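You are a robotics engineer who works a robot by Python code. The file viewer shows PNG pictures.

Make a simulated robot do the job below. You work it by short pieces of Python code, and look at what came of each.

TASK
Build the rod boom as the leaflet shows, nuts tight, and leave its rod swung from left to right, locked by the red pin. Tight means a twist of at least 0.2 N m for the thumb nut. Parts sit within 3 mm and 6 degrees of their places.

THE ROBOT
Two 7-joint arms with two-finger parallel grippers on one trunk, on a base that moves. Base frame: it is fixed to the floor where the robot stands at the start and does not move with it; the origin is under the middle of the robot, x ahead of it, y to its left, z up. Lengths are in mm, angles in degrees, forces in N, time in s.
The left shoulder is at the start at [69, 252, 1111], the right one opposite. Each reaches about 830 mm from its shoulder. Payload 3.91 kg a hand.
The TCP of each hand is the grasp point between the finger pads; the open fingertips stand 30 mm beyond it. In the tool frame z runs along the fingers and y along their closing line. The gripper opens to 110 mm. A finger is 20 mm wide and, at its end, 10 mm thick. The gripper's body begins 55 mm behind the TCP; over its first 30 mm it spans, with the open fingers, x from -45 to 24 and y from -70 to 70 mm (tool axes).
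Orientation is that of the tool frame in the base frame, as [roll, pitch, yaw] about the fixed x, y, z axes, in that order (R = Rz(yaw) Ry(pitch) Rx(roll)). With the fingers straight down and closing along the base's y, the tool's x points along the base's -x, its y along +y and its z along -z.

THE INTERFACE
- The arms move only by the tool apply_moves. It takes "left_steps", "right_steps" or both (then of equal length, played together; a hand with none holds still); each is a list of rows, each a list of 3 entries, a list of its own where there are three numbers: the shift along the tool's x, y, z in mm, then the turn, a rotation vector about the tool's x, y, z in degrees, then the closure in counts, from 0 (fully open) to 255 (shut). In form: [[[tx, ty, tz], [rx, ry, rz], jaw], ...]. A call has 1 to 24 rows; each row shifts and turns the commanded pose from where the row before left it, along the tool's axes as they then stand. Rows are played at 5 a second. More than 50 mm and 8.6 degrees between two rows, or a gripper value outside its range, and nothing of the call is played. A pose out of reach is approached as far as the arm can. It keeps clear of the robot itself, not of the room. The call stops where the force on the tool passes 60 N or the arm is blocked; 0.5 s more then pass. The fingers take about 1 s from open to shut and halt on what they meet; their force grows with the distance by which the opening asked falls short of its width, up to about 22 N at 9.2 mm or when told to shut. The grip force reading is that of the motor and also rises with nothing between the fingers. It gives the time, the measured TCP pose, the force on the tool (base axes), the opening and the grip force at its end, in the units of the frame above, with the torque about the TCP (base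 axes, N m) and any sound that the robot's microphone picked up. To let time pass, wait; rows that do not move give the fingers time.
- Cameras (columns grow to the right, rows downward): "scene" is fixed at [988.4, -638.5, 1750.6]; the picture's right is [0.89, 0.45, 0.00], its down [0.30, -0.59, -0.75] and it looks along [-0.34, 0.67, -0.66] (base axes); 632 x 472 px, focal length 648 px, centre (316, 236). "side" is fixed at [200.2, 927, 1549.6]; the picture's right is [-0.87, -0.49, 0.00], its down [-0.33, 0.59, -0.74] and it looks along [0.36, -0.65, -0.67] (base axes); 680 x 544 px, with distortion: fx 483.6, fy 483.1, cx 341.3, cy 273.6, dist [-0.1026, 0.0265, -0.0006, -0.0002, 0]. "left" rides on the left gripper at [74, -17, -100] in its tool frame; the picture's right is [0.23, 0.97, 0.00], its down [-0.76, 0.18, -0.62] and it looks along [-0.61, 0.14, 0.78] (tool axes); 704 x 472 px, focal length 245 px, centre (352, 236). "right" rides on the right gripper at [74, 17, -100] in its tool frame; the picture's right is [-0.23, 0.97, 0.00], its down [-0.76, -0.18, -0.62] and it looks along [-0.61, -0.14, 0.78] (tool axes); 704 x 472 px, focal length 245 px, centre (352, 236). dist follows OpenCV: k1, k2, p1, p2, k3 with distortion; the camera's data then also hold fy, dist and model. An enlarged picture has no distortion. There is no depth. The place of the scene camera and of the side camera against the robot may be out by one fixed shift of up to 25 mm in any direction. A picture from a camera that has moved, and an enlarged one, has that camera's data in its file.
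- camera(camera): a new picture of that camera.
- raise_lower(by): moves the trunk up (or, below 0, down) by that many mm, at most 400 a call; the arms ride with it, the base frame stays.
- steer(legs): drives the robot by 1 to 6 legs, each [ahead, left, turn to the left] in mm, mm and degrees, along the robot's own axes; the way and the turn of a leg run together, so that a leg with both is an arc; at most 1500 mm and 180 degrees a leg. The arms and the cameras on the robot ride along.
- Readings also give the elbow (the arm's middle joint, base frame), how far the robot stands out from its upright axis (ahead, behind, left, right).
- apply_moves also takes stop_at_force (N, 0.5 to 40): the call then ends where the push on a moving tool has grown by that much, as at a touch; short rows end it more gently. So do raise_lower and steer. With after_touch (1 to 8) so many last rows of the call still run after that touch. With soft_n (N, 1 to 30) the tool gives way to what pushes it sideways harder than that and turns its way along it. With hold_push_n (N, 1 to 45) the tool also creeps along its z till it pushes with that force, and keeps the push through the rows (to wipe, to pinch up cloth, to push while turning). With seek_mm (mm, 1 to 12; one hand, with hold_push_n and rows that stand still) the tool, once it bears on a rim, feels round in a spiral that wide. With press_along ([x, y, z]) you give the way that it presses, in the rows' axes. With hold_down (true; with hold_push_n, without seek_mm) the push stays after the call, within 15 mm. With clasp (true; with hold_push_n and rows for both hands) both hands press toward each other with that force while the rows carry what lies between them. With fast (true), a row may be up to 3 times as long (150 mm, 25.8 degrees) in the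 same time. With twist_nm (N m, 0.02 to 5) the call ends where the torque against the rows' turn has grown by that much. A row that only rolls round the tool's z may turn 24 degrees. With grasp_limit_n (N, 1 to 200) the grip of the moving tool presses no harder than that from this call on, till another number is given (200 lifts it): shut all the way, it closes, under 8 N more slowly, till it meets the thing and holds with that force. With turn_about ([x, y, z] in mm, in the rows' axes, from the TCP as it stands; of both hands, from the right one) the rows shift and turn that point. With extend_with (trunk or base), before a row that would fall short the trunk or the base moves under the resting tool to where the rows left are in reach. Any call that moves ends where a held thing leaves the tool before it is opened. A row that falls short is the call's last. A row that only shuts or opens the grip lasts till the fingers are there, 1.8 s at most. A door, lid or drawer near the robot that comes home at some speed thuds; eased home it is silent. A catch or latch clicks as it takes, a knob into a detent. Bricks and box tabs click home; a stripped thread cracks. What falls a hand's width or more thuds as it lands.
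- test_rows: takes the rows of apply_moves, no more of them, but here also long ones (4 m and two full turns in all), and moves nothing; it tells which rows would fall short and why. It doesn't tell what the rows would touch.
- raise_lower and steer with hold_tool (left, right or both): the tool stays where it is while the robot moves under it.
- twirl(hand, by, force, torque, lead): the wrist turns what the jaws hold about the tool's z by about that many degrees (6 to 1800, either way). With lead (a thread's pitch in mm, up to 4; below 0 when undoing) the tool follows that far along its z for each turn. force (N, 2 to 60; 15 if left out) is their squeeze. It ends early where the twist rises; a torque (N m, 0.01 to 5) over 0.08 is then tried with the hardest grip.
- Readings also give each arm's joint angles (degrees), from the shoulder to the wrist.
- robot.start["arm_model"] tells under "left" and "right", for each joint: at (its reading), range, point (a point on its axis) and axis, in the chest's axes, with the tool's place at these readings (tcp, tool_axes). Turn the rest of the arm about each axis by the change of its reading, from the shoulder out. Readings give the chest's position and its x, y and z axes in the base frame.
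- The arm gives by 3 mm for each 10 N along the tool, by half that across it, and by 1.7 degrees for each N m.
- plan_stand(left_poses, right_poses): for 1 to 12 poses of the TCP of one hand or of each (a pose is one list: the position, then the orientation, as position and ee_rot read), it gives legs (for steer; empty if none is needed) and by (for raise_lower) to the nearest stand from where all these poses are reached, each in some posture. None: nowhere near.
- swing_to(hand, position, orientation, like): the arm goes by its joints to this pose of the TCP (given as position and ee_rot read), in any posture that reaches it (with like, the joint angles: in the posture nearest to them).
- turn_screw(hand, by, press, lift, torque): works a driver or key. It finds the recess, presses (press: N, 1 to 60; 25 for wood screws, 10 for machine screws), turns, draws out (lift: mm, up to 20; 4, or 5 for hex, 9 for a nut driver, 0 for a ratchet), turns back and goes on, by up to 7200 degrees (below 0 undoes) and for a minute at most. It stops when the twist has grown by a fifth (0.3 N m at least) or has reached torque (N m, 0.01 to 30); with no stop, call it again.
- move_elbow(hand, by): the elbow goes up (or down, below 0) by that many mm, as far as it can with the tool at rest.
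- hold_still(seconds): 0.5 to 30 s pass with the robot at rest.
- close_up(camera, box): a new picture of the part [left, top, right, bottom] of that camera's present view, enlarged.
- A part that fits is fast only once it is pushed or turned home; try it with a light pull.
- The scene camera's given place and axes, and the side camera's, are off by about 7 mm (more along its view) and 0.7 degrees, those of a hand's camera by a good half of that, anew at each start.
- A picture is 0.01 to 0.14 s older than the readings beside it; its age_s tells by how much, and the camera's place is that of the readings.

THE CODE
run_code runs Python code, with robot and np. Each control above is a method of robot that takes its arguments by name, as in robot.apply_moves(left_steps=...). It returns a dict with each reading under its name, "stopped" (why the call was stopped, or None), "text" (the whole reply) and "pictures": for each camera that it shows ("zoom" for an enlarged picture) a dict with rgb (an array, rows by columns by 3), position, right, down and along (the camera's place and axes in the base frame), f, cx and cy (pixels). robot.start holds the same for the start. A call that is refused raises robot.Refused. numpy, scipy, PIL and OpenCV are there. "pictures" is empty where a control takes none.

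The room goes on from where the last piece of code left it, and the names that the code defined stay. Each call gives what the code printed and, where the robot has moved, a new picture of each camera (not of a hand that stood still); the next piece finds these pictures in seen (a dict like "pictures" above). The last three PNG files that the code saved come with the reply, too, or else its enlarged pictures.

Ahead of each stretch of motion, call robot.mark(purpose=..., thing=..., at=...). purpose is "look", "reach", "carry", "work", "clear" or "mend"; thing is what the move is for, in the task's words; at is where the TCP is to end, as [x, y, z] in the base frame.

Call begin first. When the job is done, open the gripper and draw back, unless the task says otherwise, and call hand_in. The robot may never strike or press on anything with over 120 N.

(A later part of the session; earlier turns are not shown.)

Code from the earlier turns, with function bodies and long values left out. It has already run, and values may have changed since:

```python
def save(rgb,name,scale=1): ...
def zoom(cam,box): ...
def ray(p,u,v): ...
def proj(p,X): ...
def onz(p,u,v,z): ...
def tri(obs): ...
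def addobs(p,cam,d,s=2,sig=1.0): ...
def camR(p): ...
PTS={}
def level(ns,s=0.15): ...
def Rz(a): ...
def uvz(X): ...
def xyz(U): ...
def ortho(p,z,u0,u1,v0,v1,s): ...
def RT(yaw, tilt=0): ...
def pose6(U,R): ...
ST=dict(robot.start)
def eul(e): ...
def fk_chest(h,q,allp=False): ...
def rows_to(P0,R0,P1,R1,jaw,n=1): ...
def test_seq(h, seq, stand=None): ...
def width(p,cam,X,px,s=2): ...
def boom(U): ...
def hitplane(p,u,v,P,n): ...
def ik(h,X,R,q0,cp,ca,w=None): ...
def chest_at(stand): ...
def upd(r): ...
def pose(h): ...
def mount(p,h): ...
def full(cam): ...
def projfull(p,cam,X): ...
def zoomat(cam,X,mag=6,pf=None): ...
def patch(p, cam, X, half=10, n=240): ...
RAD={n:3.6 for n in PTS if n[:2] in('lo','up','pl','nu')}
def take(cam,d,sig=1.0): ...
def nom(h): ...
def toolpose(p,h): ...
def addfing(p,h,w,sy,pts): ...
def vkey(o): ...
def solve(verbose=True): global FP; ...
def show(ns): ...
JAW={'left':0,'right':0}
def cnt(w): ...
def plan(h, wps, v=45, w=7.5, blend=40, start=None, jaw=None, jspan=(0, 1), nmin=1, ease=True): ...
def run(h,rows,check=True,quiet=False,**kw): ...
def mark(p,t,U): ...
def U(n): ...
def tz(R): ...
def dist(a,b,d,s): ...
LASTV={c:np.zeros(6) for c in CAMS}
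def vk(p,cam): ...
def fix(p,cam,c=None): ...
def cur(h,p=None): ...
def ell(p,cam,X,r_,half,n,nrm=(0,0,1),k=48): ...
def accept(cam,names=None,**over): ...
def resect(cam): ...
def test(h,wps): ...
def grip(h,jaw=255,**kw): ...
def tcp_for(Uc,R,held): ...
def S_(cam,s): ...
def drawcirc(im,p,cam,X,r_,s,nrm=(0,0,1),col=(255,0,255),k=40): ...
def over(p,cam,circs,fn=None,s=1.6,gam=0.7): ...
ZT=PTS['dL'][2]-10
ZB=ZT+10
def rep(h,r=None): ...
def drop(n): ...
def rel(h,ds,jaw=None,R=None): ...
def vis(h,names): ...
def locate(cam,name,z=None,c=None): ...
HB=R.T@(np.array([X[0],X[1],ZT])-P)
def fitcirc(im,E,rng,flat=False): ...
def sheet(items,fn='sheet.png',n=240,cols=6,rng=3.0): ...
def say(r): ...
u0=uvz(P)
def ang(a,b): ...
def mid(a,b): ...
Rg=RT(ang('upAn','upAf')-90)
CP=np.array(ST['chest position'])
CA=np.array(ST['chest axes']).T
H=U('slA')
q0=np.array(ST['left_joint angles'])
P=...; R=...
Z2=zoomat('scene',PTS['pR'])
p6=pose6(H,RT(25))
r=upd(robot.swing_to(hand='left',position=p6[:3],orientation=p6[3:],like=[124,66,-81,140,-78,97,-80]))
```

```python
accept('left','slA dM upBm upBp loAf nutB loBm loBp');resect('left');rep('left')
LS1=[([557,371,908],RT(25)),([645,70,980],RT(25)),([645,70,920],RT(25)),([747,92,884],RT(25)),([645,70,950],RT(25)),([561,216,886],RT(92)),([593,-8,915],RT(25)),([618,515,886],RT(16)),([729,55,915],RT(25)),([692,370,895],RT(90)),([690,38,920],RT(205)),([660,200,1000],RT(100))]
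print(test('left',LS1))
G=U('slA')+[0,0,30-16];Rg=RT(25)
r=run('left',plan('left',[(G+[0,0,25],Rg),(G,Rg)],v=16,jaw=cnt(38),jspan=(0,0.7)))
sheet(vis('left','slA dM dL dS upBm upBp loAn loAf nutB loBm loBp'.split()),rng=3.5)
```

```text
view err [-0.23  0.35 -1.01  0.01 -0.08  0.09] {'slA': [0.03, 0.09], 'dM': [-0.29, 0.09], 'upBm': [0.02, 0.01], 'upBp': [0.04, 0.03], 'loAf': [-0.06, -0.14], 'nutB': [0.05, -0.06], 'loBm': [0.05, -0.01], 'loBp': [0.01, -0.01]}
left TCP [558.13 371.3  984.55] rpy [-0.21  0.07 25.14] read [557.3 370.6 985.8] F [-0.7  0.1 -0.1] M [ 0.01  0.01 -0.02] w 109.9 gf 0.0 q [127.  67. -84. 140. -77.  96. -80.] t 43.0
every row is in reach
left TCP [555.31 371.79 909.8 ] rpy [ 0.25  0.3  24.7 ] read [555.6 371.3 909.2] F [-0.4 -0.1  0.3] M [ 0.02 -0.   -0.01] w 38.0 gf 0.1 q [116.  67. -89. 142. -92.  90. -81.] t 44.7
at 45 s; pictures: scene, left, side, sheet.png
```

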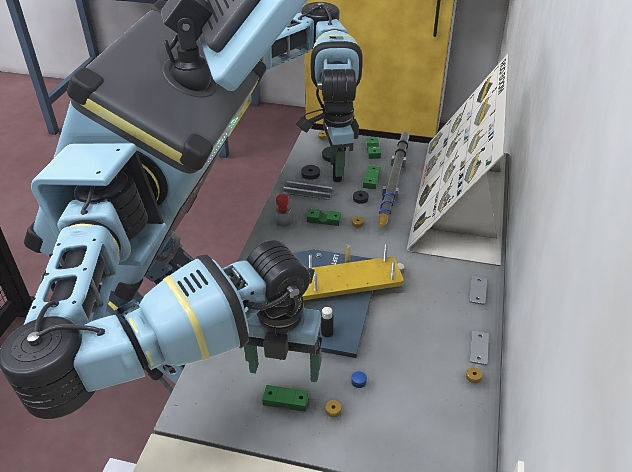

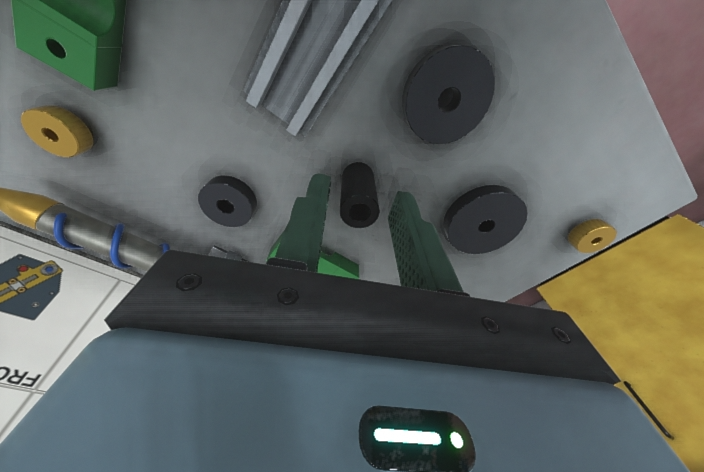

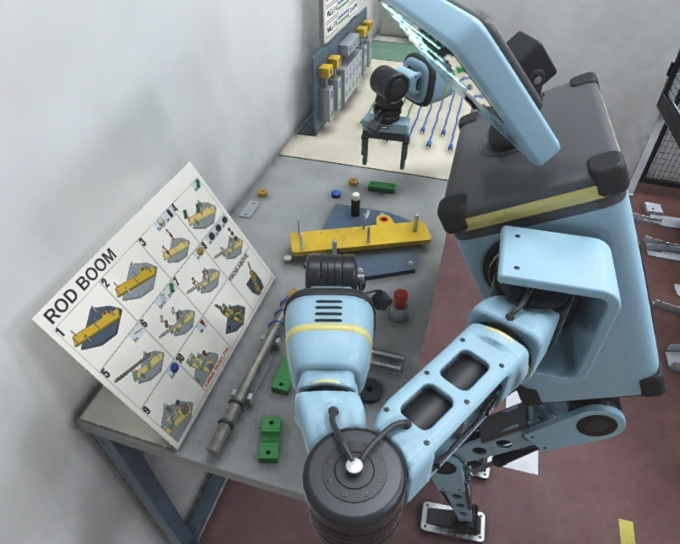

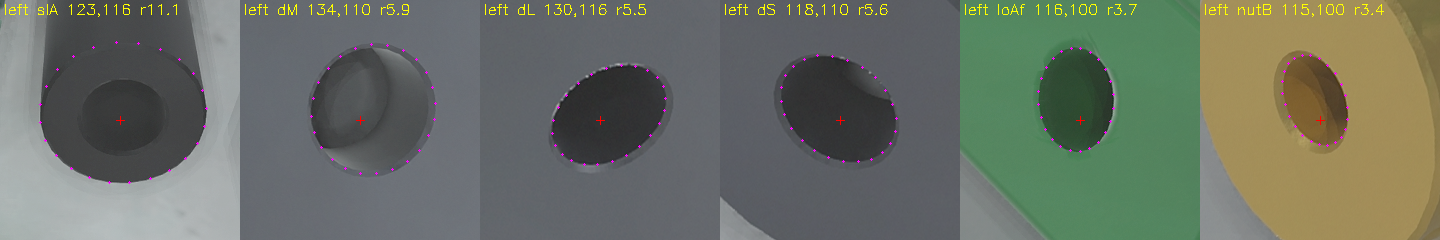

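```python
accept('left','slA dM dL dS loAf nutB');resect('left');P,R=cur('left');off=R.T@(PTS['slA']-P);print('sleeve top in tool',off)
r=grip('left')
PTS['held']=P+R@np.array([off[0],0,off[2]]);RAD['held']=5.6
sheet([('left','held'),('scene','held')],rng=2.5)
X=locate('left','held',z=PTS['slA'][2]);P,R=cur('left');print(R.T@(X-P))
```

```text
view err [-0.78  0.51  0.26 -0.11 -0.03 -0.04] {'slA': [0.06, 0.02], 'dM': [-0.4, -0.02], 'dL': [0.07, 0.0], 'dS': [-0.02, 0.04], 'loAf': [0.23, -0.11], 'nutB': [-0.11, 0.06]}
sleeve top in tool [-0.28636696 -1.09572408 14.43263437]
left TCP [558.21 372.93 909.06] rpy [ 0.24  0.09 24.83] read [556.8 371.8 907.2] F [-0.3 -0.4  0.6] M [ 0.   -0.03 -0.01] w 20.7 gf 22.1 q [116.  67. -89. 141. -92.  90. -81.] t 45.3
  STOP None {'left_mean force': [0.09, -0.04, 0.19]}
[ 0.09039998  0.18662986 14.44673081]
at 45 s; pictures: scene, left, side, sheet.png
```

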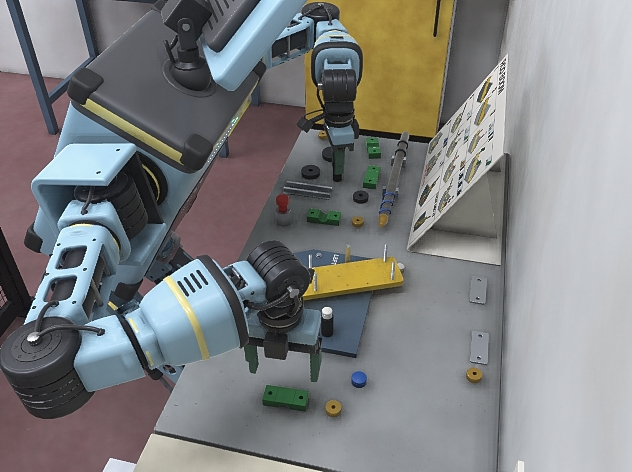

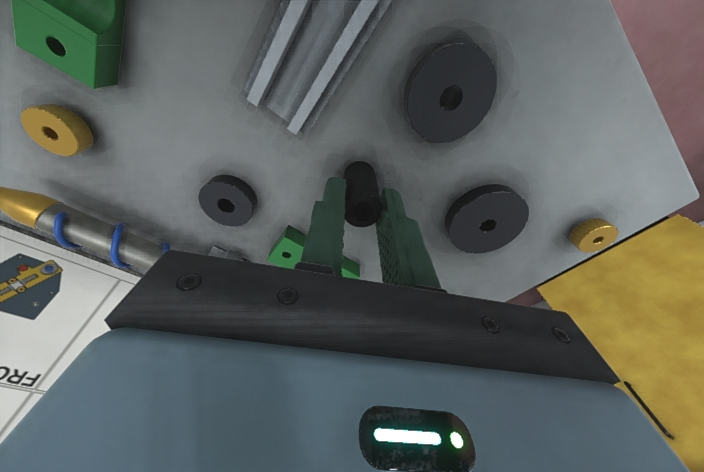

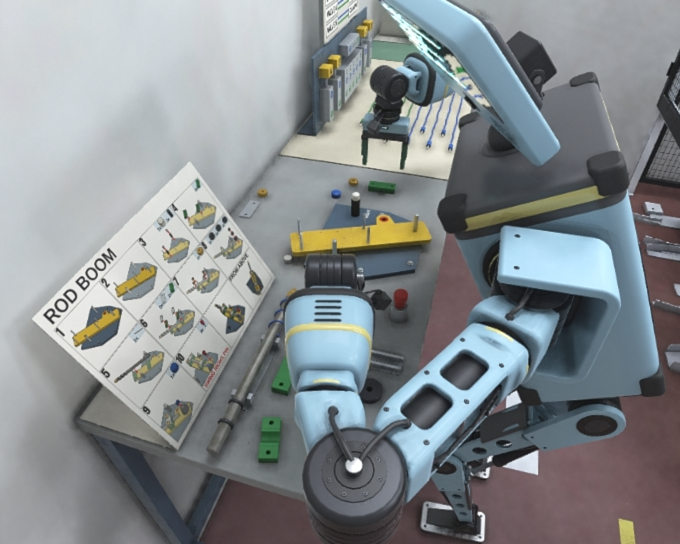

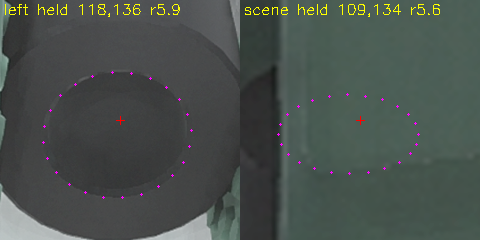

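```python
HT=R.T@(X-P);HB=HT+R.T@np.array([0,0,-43.5]);u0=uvz(P);Rp=RT(25);Hp=tcp_for(U('pL')+[0,0,6],Rp,HB)
mark('carry','second black sleeve to the left post',Hp+[0,0,-61])
r=run('left',plan('left',[(u0+[8,-15,65],Rp),(Hp+[0,10,18],Rp),(Hp,Rp)],v=38,blend=40))
P,R=cur('left');PTS['held']=P+R@HT;RAD['held']=5.9
sheet(vis('left','sNL sNR sFL sFR b2 ring wc1 nutB pl1p pl1m'.split())+[('left','held'),('scene','held')],rng=3)
```

```text
left TCP [643.49  71.48 980.55] rpy [ 0.16 -0.15 24.9 ] read [641.9  70.2 980.8] F [ 0.5  0.4 -1. ] M [-0.01  0.    0.01] w 20.6 gf 22.4 q [126.   8. -87.  98. -82.  93. -64.] t 48.2
at 48 s; pictures: scene, left, side, sheet.png
```

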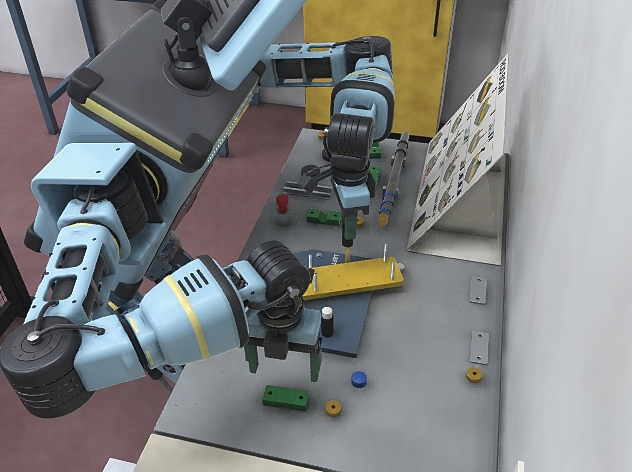

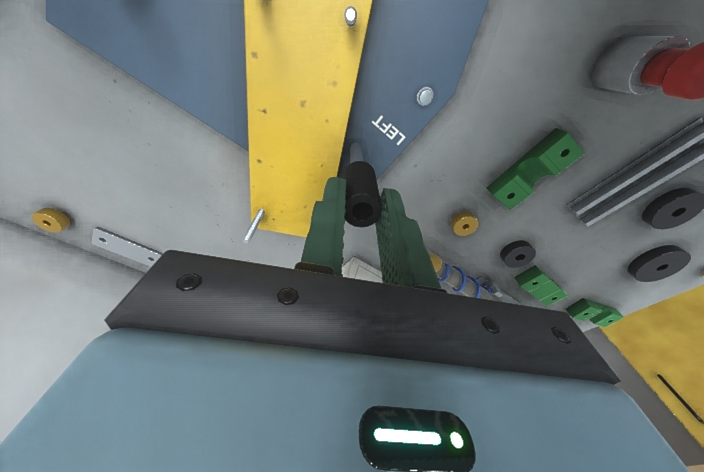

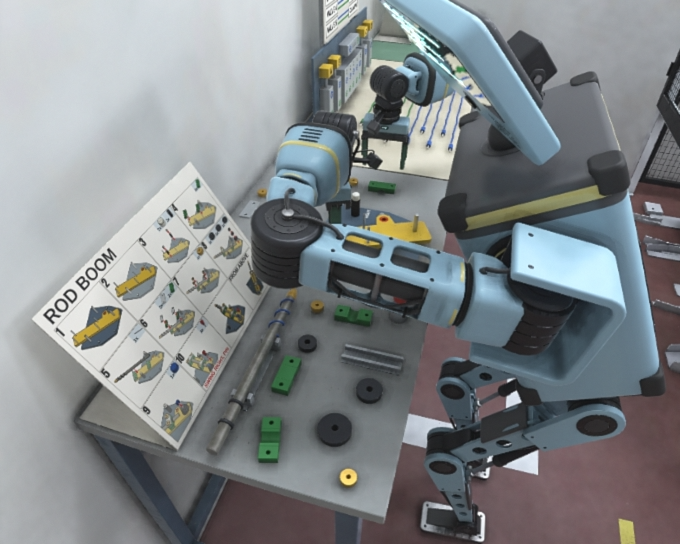

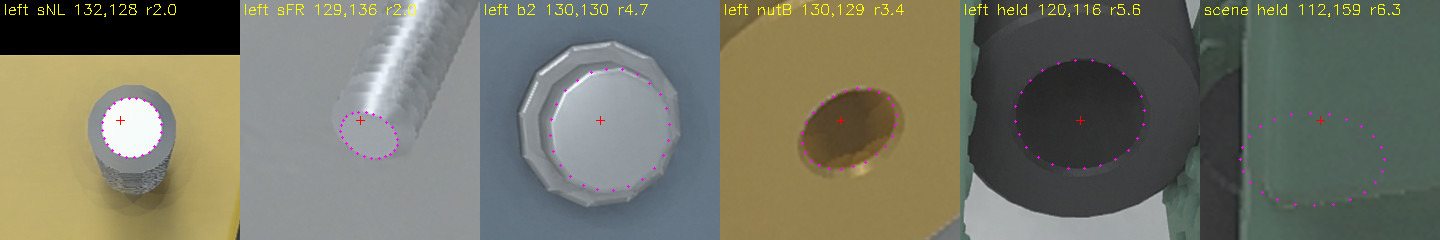

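```python
for n in('sFL','sFR','sNL','sNR'): RAD[n]=2.0
RAD.update(b1=4.7,b2=4.7,b4=4.7);RAD.update({n:3.6 for n in PTS if n[:2] in('lo','up','pl')})
accept('left','sNL sFR b2');sheet(S_('left','loAn loAf nutD upBm pl2m'));accept('left');resect('left');rep('left')
P,R=cur('left');cb=P+R@HB;print('bottom - post',uvz(cb)-U('pL'))
Z=zoom('left',[300,130,430,235]);Z2=zoomat('scene',PTS['pL'])
cs=[(cb,11),(cb+[0,0,43.5],11),(np.array([*PTS['pL'][:2],ZB]),5),(PTS['pL']-[0,0,1],5)]
save(np.hstack([over(Z,'left',cs,s=1.3),over(Z2,'scene',cs,s=1.3)]),'z.png')
```

```text
view err [-1.65 -0.06  0.49 -0.01 -0.   -0.  ] {'sNL': [-0.05, 0.03], 'sFR': [0.01, -0.05], 'b2': [0.03, -0.0], 'loAn': [0.02, 0.03], 'loAf': [-0.03, -0.02], 'nutD': [-0.02, -0.06], 'upBm': [0.02, -0.01], 'pl2m': [0.01, 0.08]}
left TCP [643.61  70.55 979.89] rpy [ 0.18 -0.04 24.89] read [641.9  70.2 980.8] F [ 0.5  0.4 -1. ] M [-0.01  0.    0.01] w 20.6 gf 22.4 q [126.   8. -87.  98. -82.  93. -64.] t 48.2
bottom - post [-1.28744806  1.1062859   4.65630329]
at 48 s; pictures: sheet.png, z.png
```

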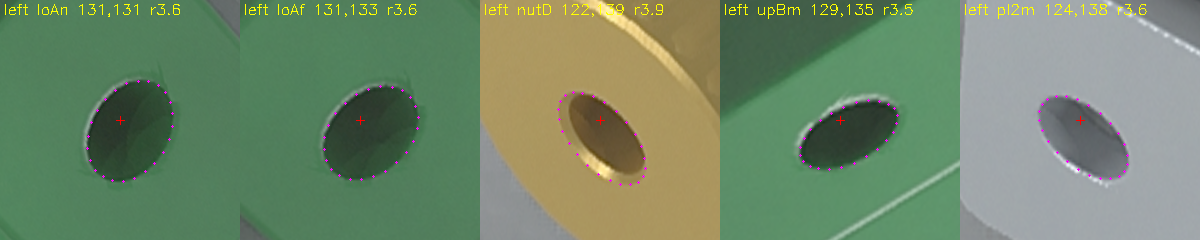

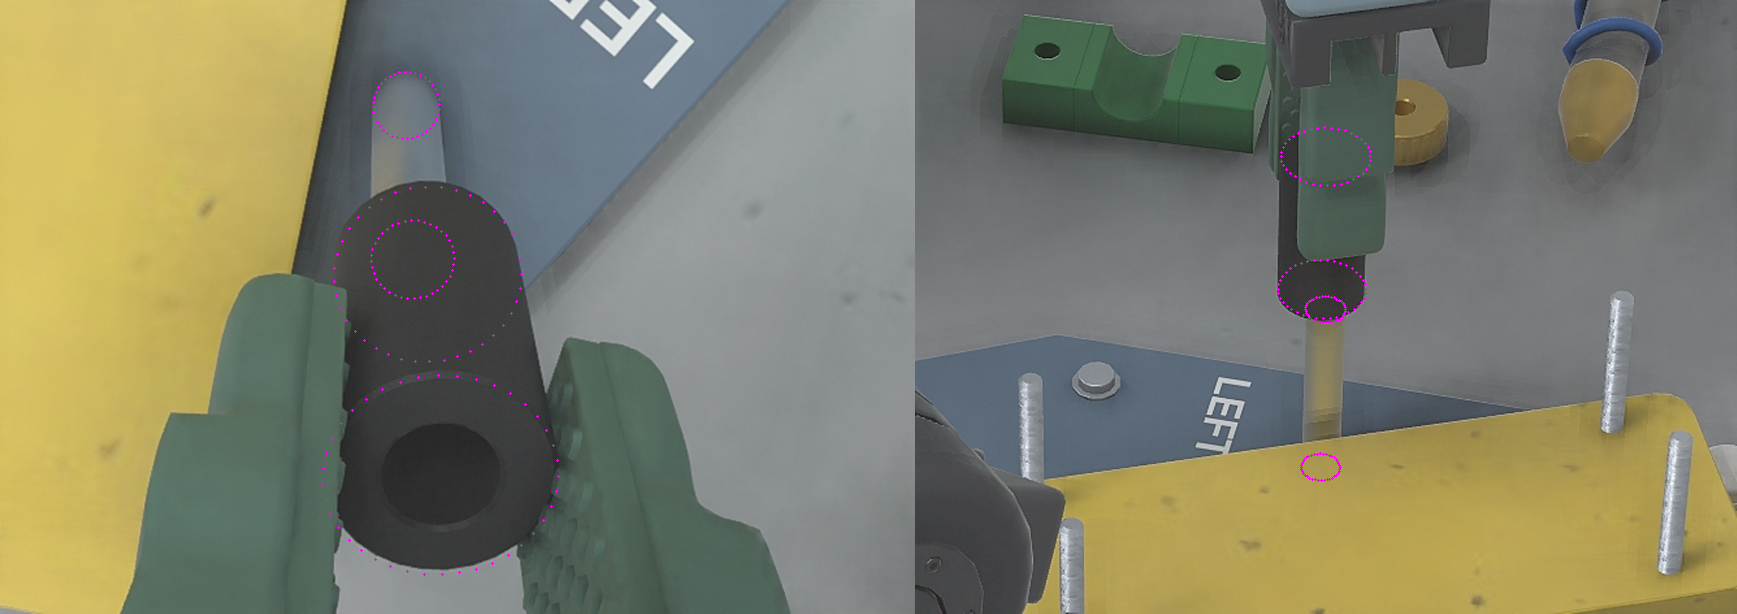

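```python
dz=ZB+0.5-uvz(cb)[2]
r=run('left',rel('left',[[1.45,-1.0,-0.5],[0,0,-2],[0,0,-3],[0,0,-3]]+[[0,0,(dz+8.5)/11]]*11),stop_at_force=7)
P,R=cur('left');cb=P+R@HB;print('bottom - post',uvz(cb)-U('pL'),cb[2]-ZB)
```

```text
left TCP [645.19  67.68 974.11] rpy [ 0.09  0.08 24.91] read [643.9  67.6 976. ] F [ 0.1 -0.1 -0.5] M [ 0.02 -0.06 -0.02] w 20.6 gf 21.9 q [126.   7. -88.  98. -83.  93. -64.] t 49.8
  STOP stopped in row 5 (left hand): the force on the tool changed by as much as was asked; the commanded pose now lies on the row's line, as far along as the tool got {'stopped in row 5 (left hand)': "the force on the tool changed by as much as was asked; the commanded pose now lies on the row's line, as far along as the tool got"}
bottom - post [ 0.22482149 -1.88954092 -1.12339868] 54.44610659620639
at 50 s; pictures: scene, left, side
```

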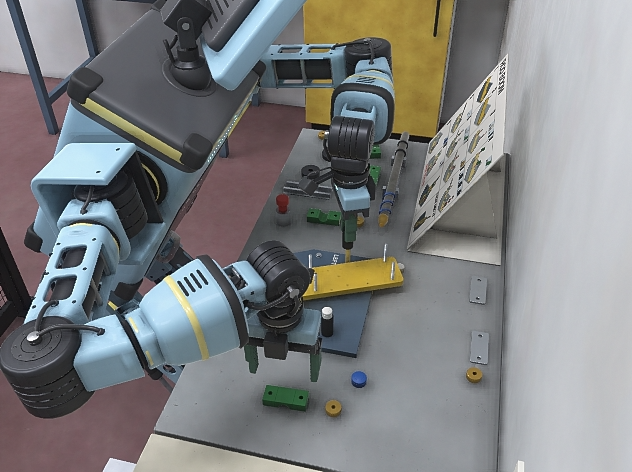

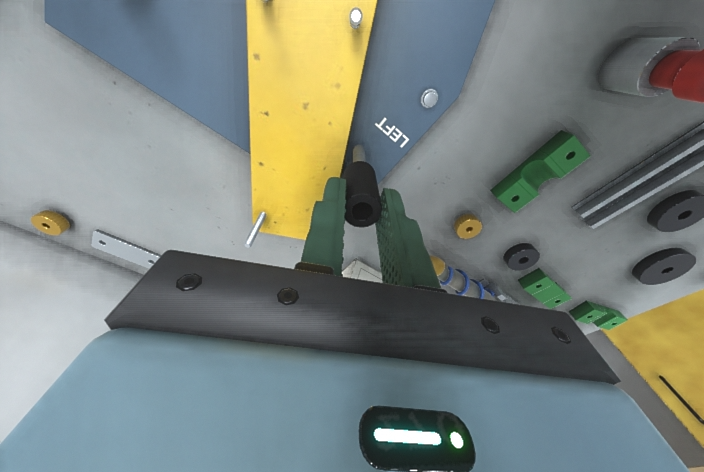

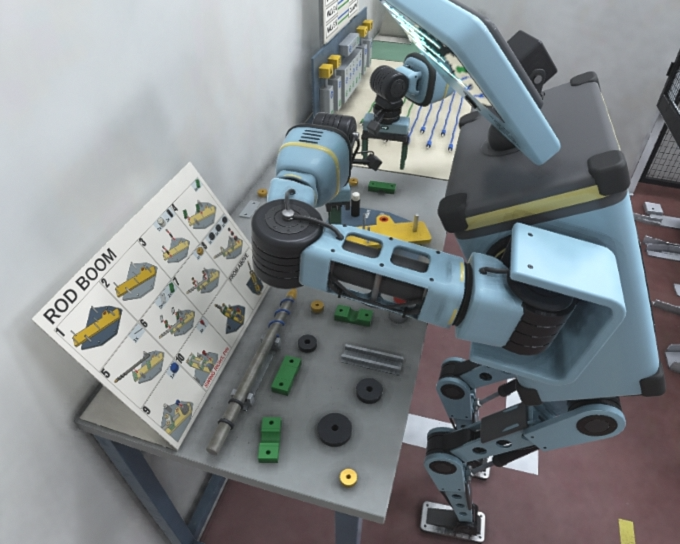

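```python
def look(h,names,rng=3,extra=[]):
    sheet(vis(h,names.split())+extra,rng=rng);accept(h,names);resect(h);rep(h)
look('left','sNL sFR b2 loAn loAf upBm pl2m')
P,R=cur('left');cb=P+R@HB;print('bottom - post',uvz(cb)-U('pL'))
Z=zoom('left',[300,130,430,235]);Z2=zoomat('scene',PTS['pL'])
cs=[(cb,11),(cb+[0,0,43.5],11),(np.array([*PTS['pL'][:2],ZB]),5),(PTS['pL']-[0,0,1],5)]
save(np.hstack([over(Z,'left',cs,s=1.3),over(Z2,'scene',cs,s=1.3)]),'z.png')
```

```text
view err [-0.87  0.74 -1.02 -0.1   0.    0.04] {'sNL': [-0.02, 0.01], 'sFR': [-0.02, -0.12], 'b2': [0.04, 0.02], 'loAn': [0.01, 0.04], 'loAf': [-0.02, -0.03], 'upBm': [0.02, 0.02], 'pl2m': [-0.01, 0.04]}
left TCP [644.58  68.21 975.9 ] rpy [ 0.15 -0.   24.88] read [643.9  67.6 976. ] F [ 0.1 -0.1 -0.5] M [ 0.02 -0.06 -0.02] w 20.6 gf 21.9 q [126.   7. -88.  98. -83.  93. -64.] t 49.8
bottom - post [-0.33976826 -1.27882283  0.67145695]
at 50 s; pictures: sheet.png, z.png
```

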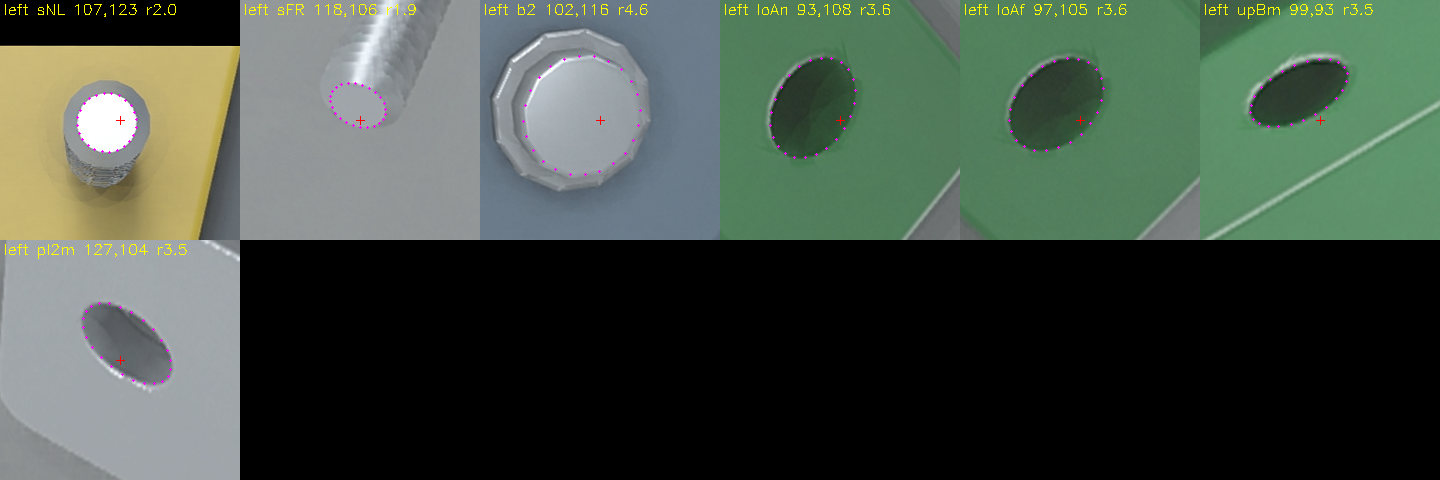

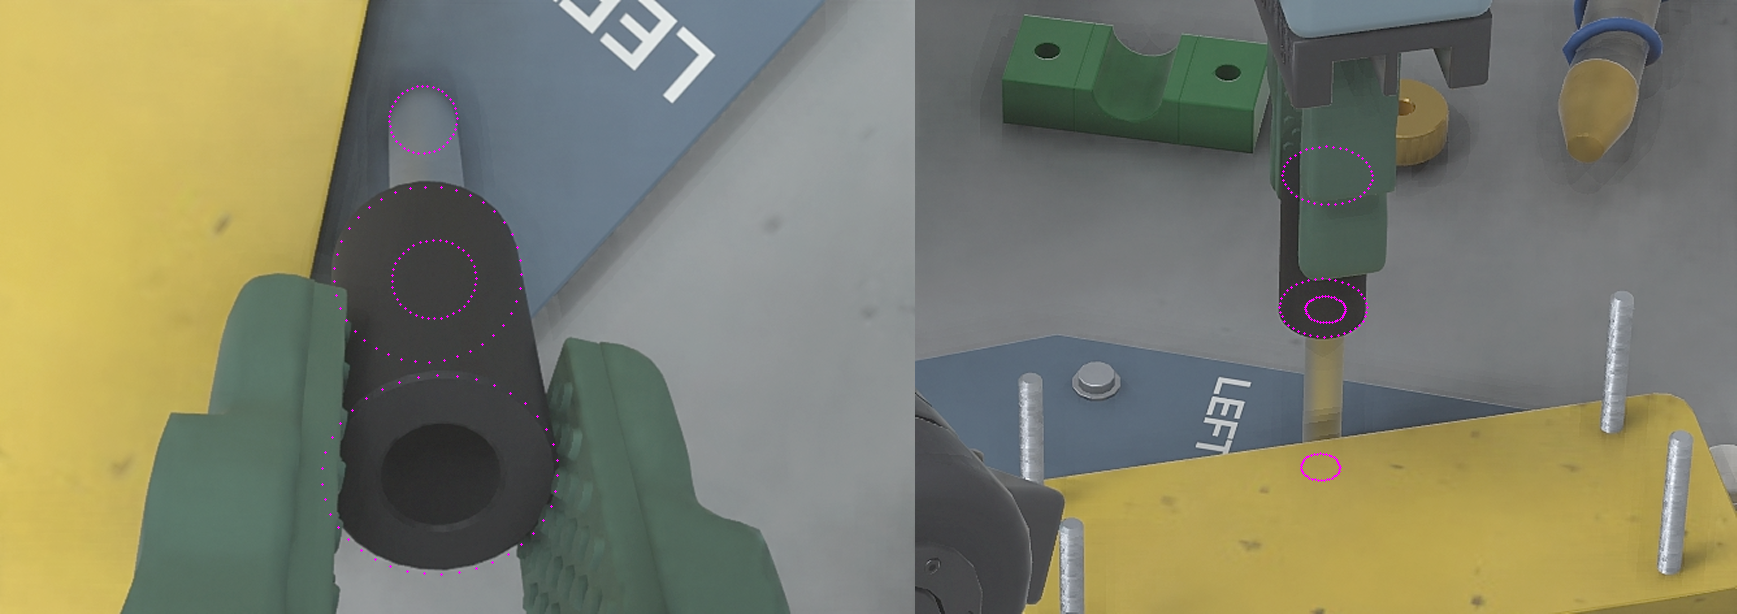

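```python
r=run('left',rel('left',[[0.65,1.4,0],[0,0,0]]))
look('left','sNL sFR b2 loAn loAf upBm pl2m')
P,R=cur('left');cb=P+R@HB;print('bottom - post',uvz(cb)-U('pL'))
```

```text
left TCP [645.71  70.13 978.21] rpy [ 0.2   0.08 24.94] read [645.8  67.5 976.5] F [ 1.1 -0.1 -1.8] M [ 0.02  0.01 -0.01] w 20.6 gf 21.8 q [126.   7. -88.  98. -83.  93. -64.] t 50.5
view err [-1.12 -1.02  0.77 -0.11 -0.1   0.04] {'sFR': [0.01, -0.14], 'b2': [0.03, 0.01], 'loAn': [-0.01, 0.02], 'loAf': [-0.03, -0.02], 'upBm': [0.01, 0.04], 'pl2m': [-0.01, 0.05]}
left TCP [645.82  69.62 975.72] rpy [ 0.12  0.05 24.88] read [645.8  67.5 976.5] F [ 1.1 -0.1 -1.8] M [ 0.02  0.01 -0.01] w 20.6 gf 21.8 q [126.   7. -88.  98. -83.  93. -64.] t 50.5
bottom - post [0.86863928 0.08962209 0.49066881]
at 51 s; pictures: scene, side, sheet.png
```

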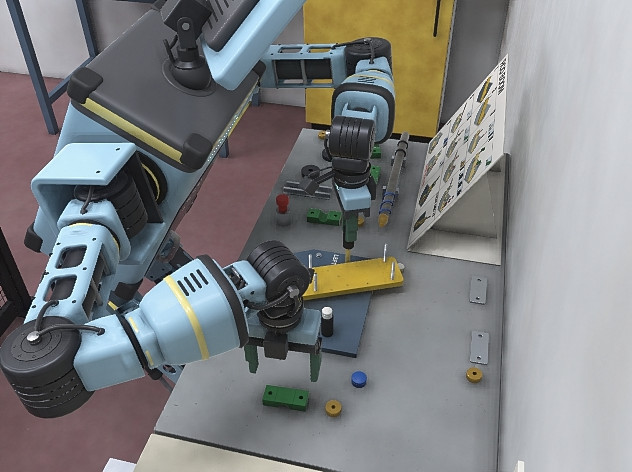

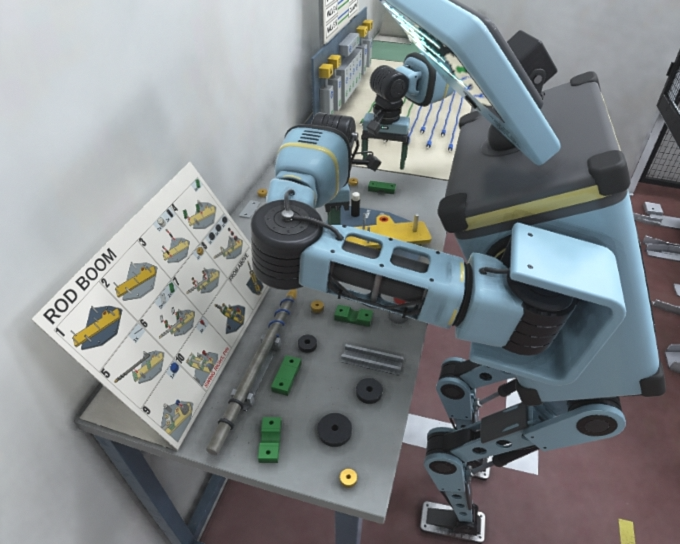

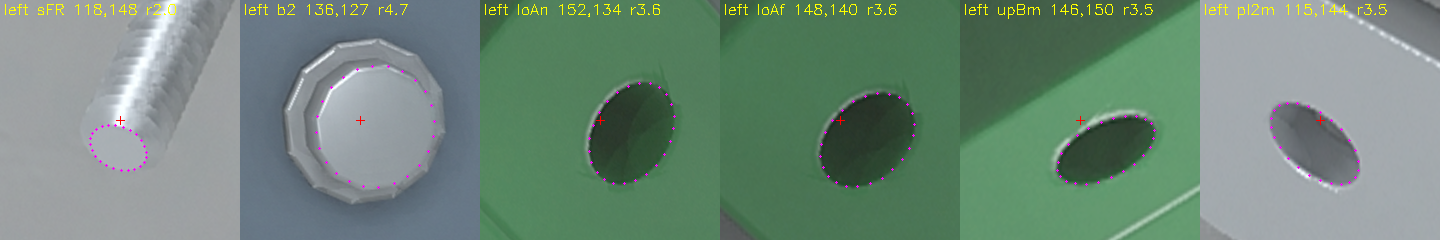

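```python
_resect=resect;VH={'left':[],'right':[]}
def resect(cam):
    _resect(cam);VH[cam].append(LASTV[cam].copy());LASTV[cam]=np.mean(VH[cam][-5:]+[np.zeros(6)],0)
VH['left']=[np.array([-1.65,-.06,.49,0,0,0]),np.array([-.87,.74,-1.02,-.1,0,.04]),np.array([-1.12,-1.02,.77,-.11,-.1,.04])];LASTV['left']=np.mean(VH['left']+[np.zeros(6)],0);LASTV['right']=np.array([.3,-.3,-.5,0,-.05,0])
dz=ZB+1.0-uvz(cb)[2]
r=run('left',rel('left',[[-0.3,0,-2],[0,0,-3]]+[[0,0,(dz+5)/11]]*11),stop_at_force=7)
P,R=cur('left');cb=P+R@HB;print('bottom - post',uvz(cb)-U('pL'),cb[2]-ZB)
```

```text
left TCP [644.58  68.15 920.2 ] rpy [ 0.22  0.13 24.85] read [644.8  69.1 921.1] F [-0.9  0.   1.3] M [ 0.03  0.   -0.03] w 20.6 gf 21.8 q [121.   7. -92.  98. -88.  88. -64.] t 53.4
bottom - post [ -0.48659289  -1.32476062 -55.03425172] 0.5352535599548673
at 53 s; pictures: scene, left, side
```

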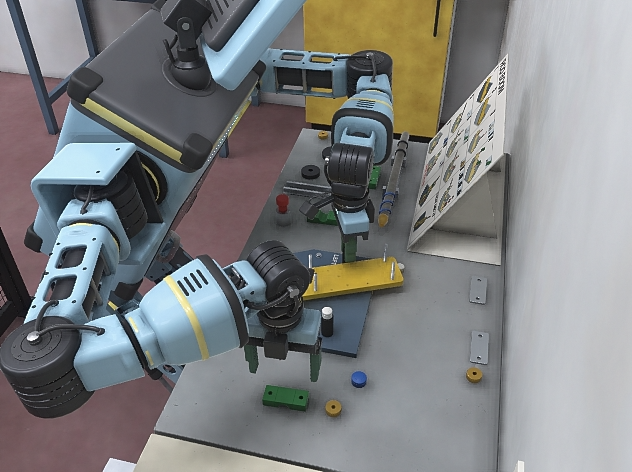

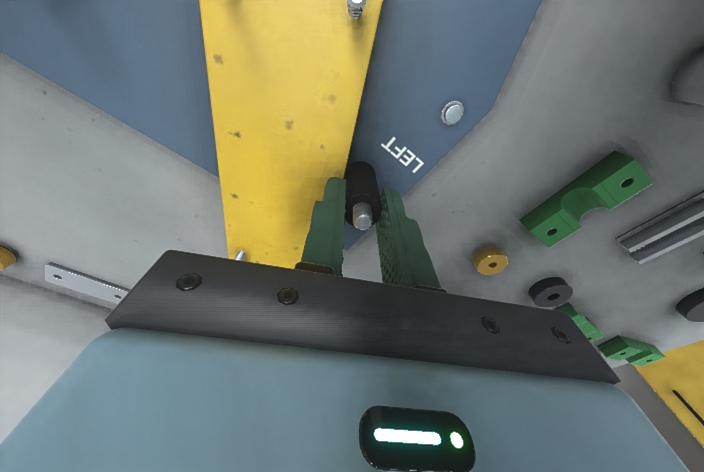

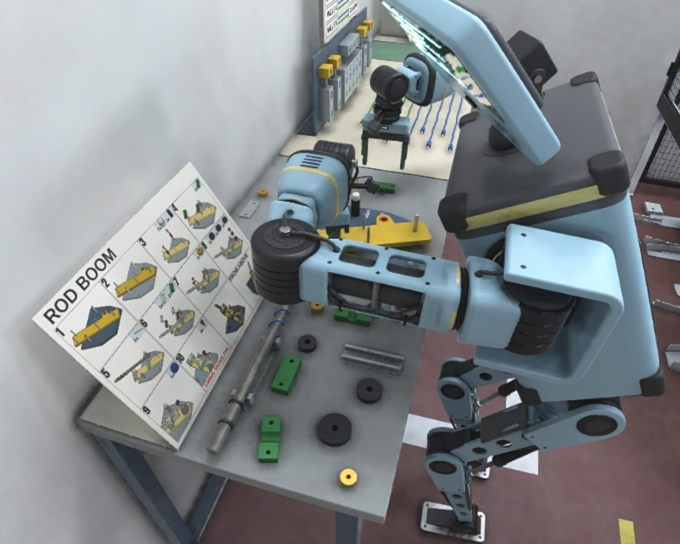

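```python
P,R=cur('left');u0=uvz(P)
ax=np.array([np.cos(np.radians(25)),np.sin(np.radians(25)),0]);lat=np.array([-ax[1],ax[0],0])
G=U('wc1')+3*ax;G[2]=ZT+32;H=G+[0,0,40]
mark('reach','second white cap',G)
r=run('left',[[[0,0,0],[0,0,0],cnt(32)]],check=False,quiet=True)
r=run('left',plan('left',[(u0+[0,0,62],Rp),(H+[0,0,58],Rp),(H,Rp)],v=30,blend=28))
look('left','sFL sFR pL pl1p pl1m pl2p pl2m nutD nutB',extra=[('left','wc1'),('scene','wc1')])
```

```text
left TCP [753.08  95.02 923.18] rpy [-0.48 -0.32 24.81] read [750.6  94.  923.8] F [-0.2 -0.4  0.3] M [-0.01 -0.02 -0.03] w 31.4 gf 0.0 q [120.   7. -90.  78. -90.  90. -84.] t 56.2
view err [-0.29 -0.55 -1.25 -0.06  0.03  0.02] {'sFL': [-0.06, -0.11], 'sFR': [0.02, -0.03], 'pl2p': [0.03, 0.01], 'pl2m': [-0.02, 0.03], 'nutB': [0.02, 0.08]}
left TCP [751.7   94.89 923.92] rpy [-0.44 -0.32 24.84] read [750.6  94.  923.8] F [-0.2 -0.4  0.3] M [-0.01 -0.02 -0.03] w 31.4 gf 0.0 q [120.   7. -90.  78. -90.  90. -84.] t 56.2
at 56 s; pictures: scene, left, side, sheet.png
```

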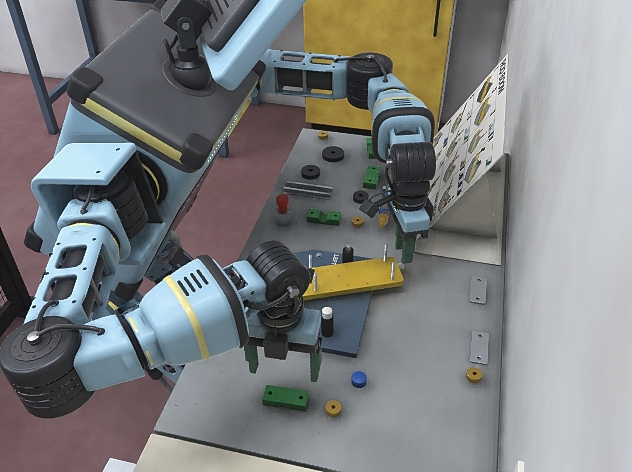

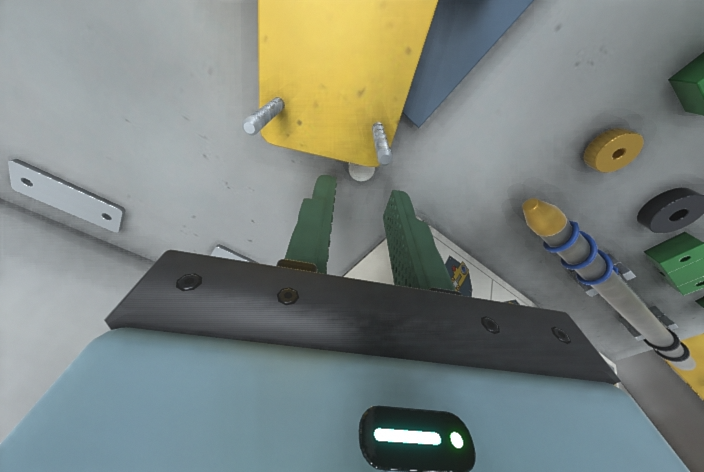

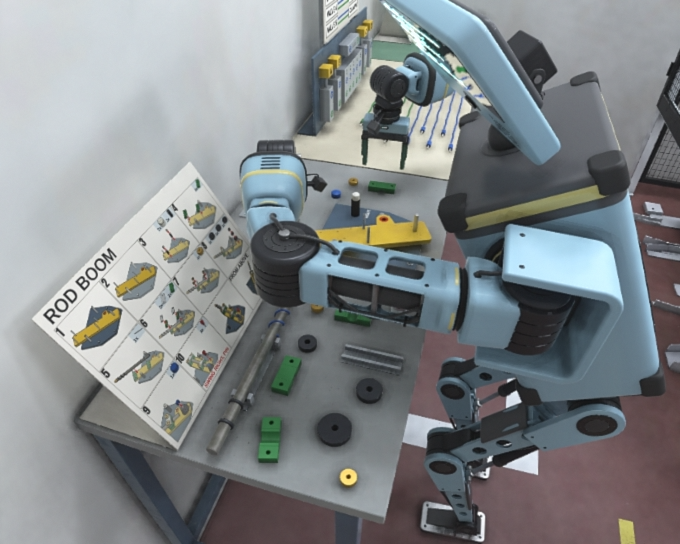

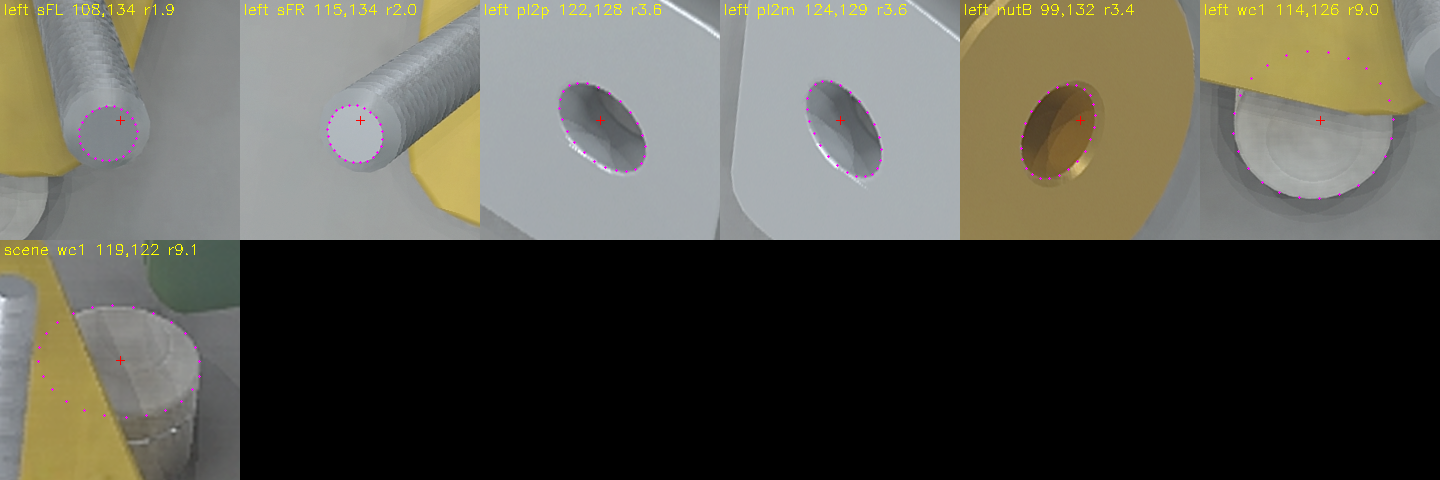

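```python
X=locate('left','wc1',z=PTS['wc2'][2]);print(uvz(X),U('wc1'))
G=uvz(X)+2.5*ax;G[2]=ZT+32
r=run('left',plan('left',[(G,Rp)],v=8),stop_at_force=5)
if not r['stopped']: r=grip('left')
PTS['held']=X;RAD['held']=9
look('left','sFL sFR pl2p pl2m nutD nutB dS',extra=[('left','held')])
X=locate('left','held',z=PTS['wc2'][2]);P,R=cur('left');HB=R.T@(np.array([X[0],X[1],ZT])-P);print('cap bottom in tool',HB)
```

```text
[747.44582127  92.45499131 863.22430424] [747.68901935  92.53600429 862.80405267]
left TCP [749.74  93.24 884.48] rpy [-0.02 -0.11 25.29] read [748.1  93.6 884.1] F [ 0.1 -0.   0.6] M [0.02 0.04 0.01] w 31.4 gf 0.1 q [117.   7. -94.  78. -91.  86. -84.] t 58.4
left TCP [749.77  93.33 884.57] rpy [-0.03 -0.11 25.3 ] read [748.2  93.7 884.2] F [ 0.1 -0.5  0. ] M [ 0.02 -0.04  0.01] w 16.8 gf 22.1 q [117.   7. -94.  78. -91.  86. -84.] t 59.0
  STOP None {'left_mean force': [-0.27, 0.17, 0.4]}
view err [ 0.53 -0.74  0.01 -0.08 -0.07  0.1 ] {'sFL': [-0.07, -0.18], 'sFR': [0.09, 0.0], 'pl2p': [-0.04, 0.02], 'nutB': [0.02, 0.1]}
left TCP [748.82  94.11 884.08] rpy [-0.02 -0.13 25.2 ] read [748.2  93.7 884.2] F [ 0.1 -0.5  0. ] M [ 0.02 -0.04  0.01] w 16.8 gf 22.1 q [117.   7. -94.  78. -91.  86. -84.] t 59.0
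cap bottom in tool [ 2.31990734 -0.08470101 32.36199115]
at 59 s; pictures: scene, left, side, sheet.png
```

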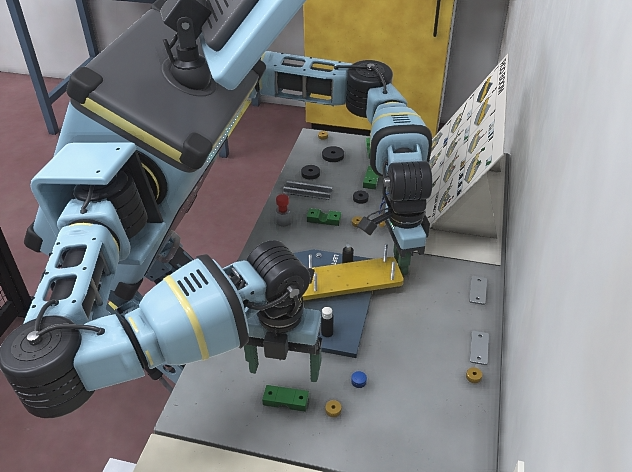

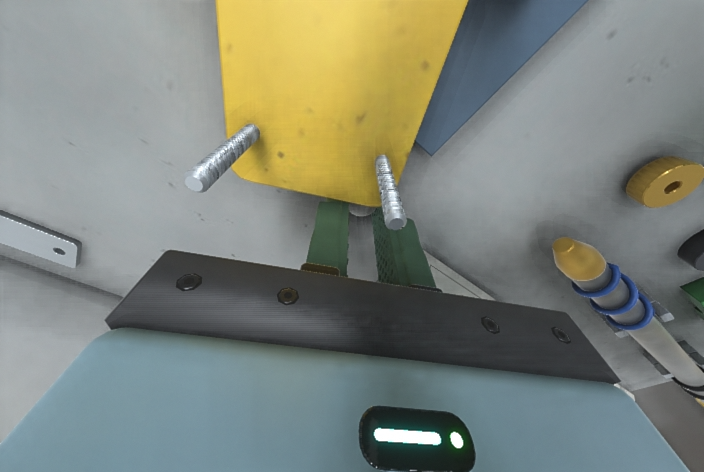

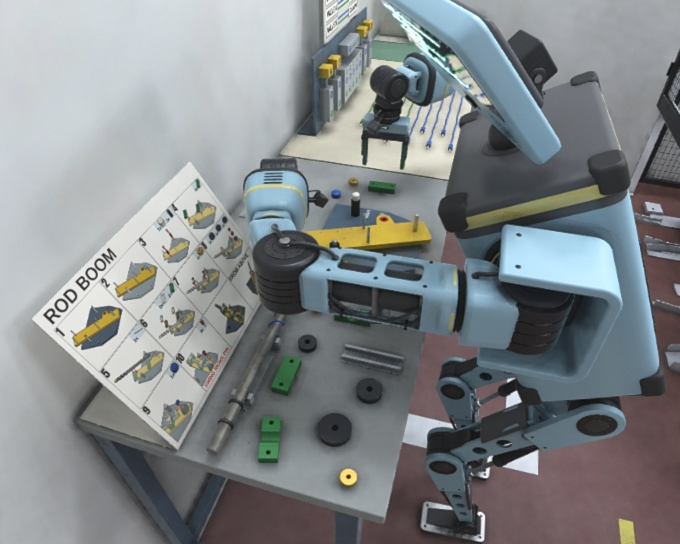

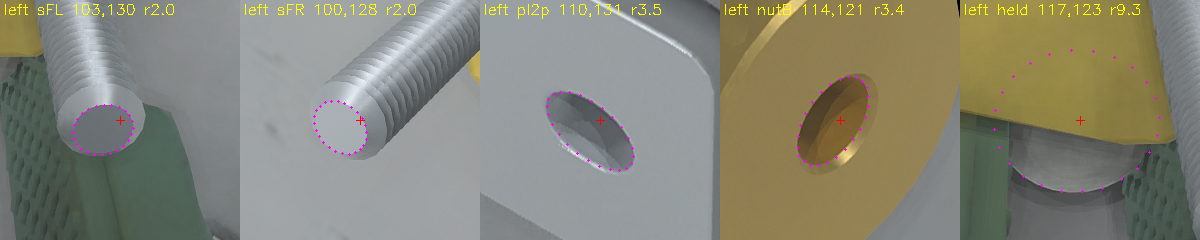

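```python
u0=uvz(P);Hp=tcp_for(U('pL')+[0,0,5],Rp,HB)
def still(h,n=3): return [[[0,0,0],[0,0,0],JAW[h]]]*n
mark('carry','second white cap to the left post',Hp+[0,0,-12])
r=run('left',plan('left',[(u0+2*ax+[0,0,108],Rp),(Hp+[0,0,32],Rp),(Hp,Rp)],v=30,blend=25)+still('left'))
P,R=cur('left');PTS['held']=P+R@HB+[0,0,11.5]
look('left','sNL sFR sFL b2 loAn loAf upBm pl2m',extra=[('left','held')])
P,R=cur('left');X=locate('left','held',z=(P+R@HB)[2]+11.5);print('held',R.T@(X-P),HB,'off',uvz(X)-U('pL')-[0,0,11.5])
```

```text
left TCP [647.83  69.71 952.99] rpy [ 0.48  0.32 25.25] read [645.7  70.1 955.1] F [-0.1  0.6 -0.5] M [ 0.02  0.03 -0.01] w 16.8 gf 21.8 q [124.   7. -89.  98. -85.  91. -64.] t 61.7
  STOP None {'left_mean force': [0.21, 0.27, -0.18]}
view err [-0.01  0.13 -1.67 -0.02 -0.08  0.06] {'b2': [0.04, 0.0], 'loAn': [-0.02, 0.02], 'loAf': [-0.01, -0.04], 'upBm': [0.0, 0.02], 'pl2m': [-0.01, -0.01]}
left TCP [647.03  69.61 954.37] rpy [ 0.44  0.35 25.19] read [645.7  70.1 955.1] F [-0.1  0.6 -0.5] M [ 0.02  0.03 -0.01] w 16.8 gf 21.8 q [124.   7. -89.  98. -85.  91. -64.] t 61.7
held [ 1.89555204 -0.1755013  20.8581449 ] [ 2.31990734 -0.08470101 32.36199115] off [ 0.37641272 -0.88408063  4.73820438]
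at 62 s; pictures: scene, left, side, sheet.png
```

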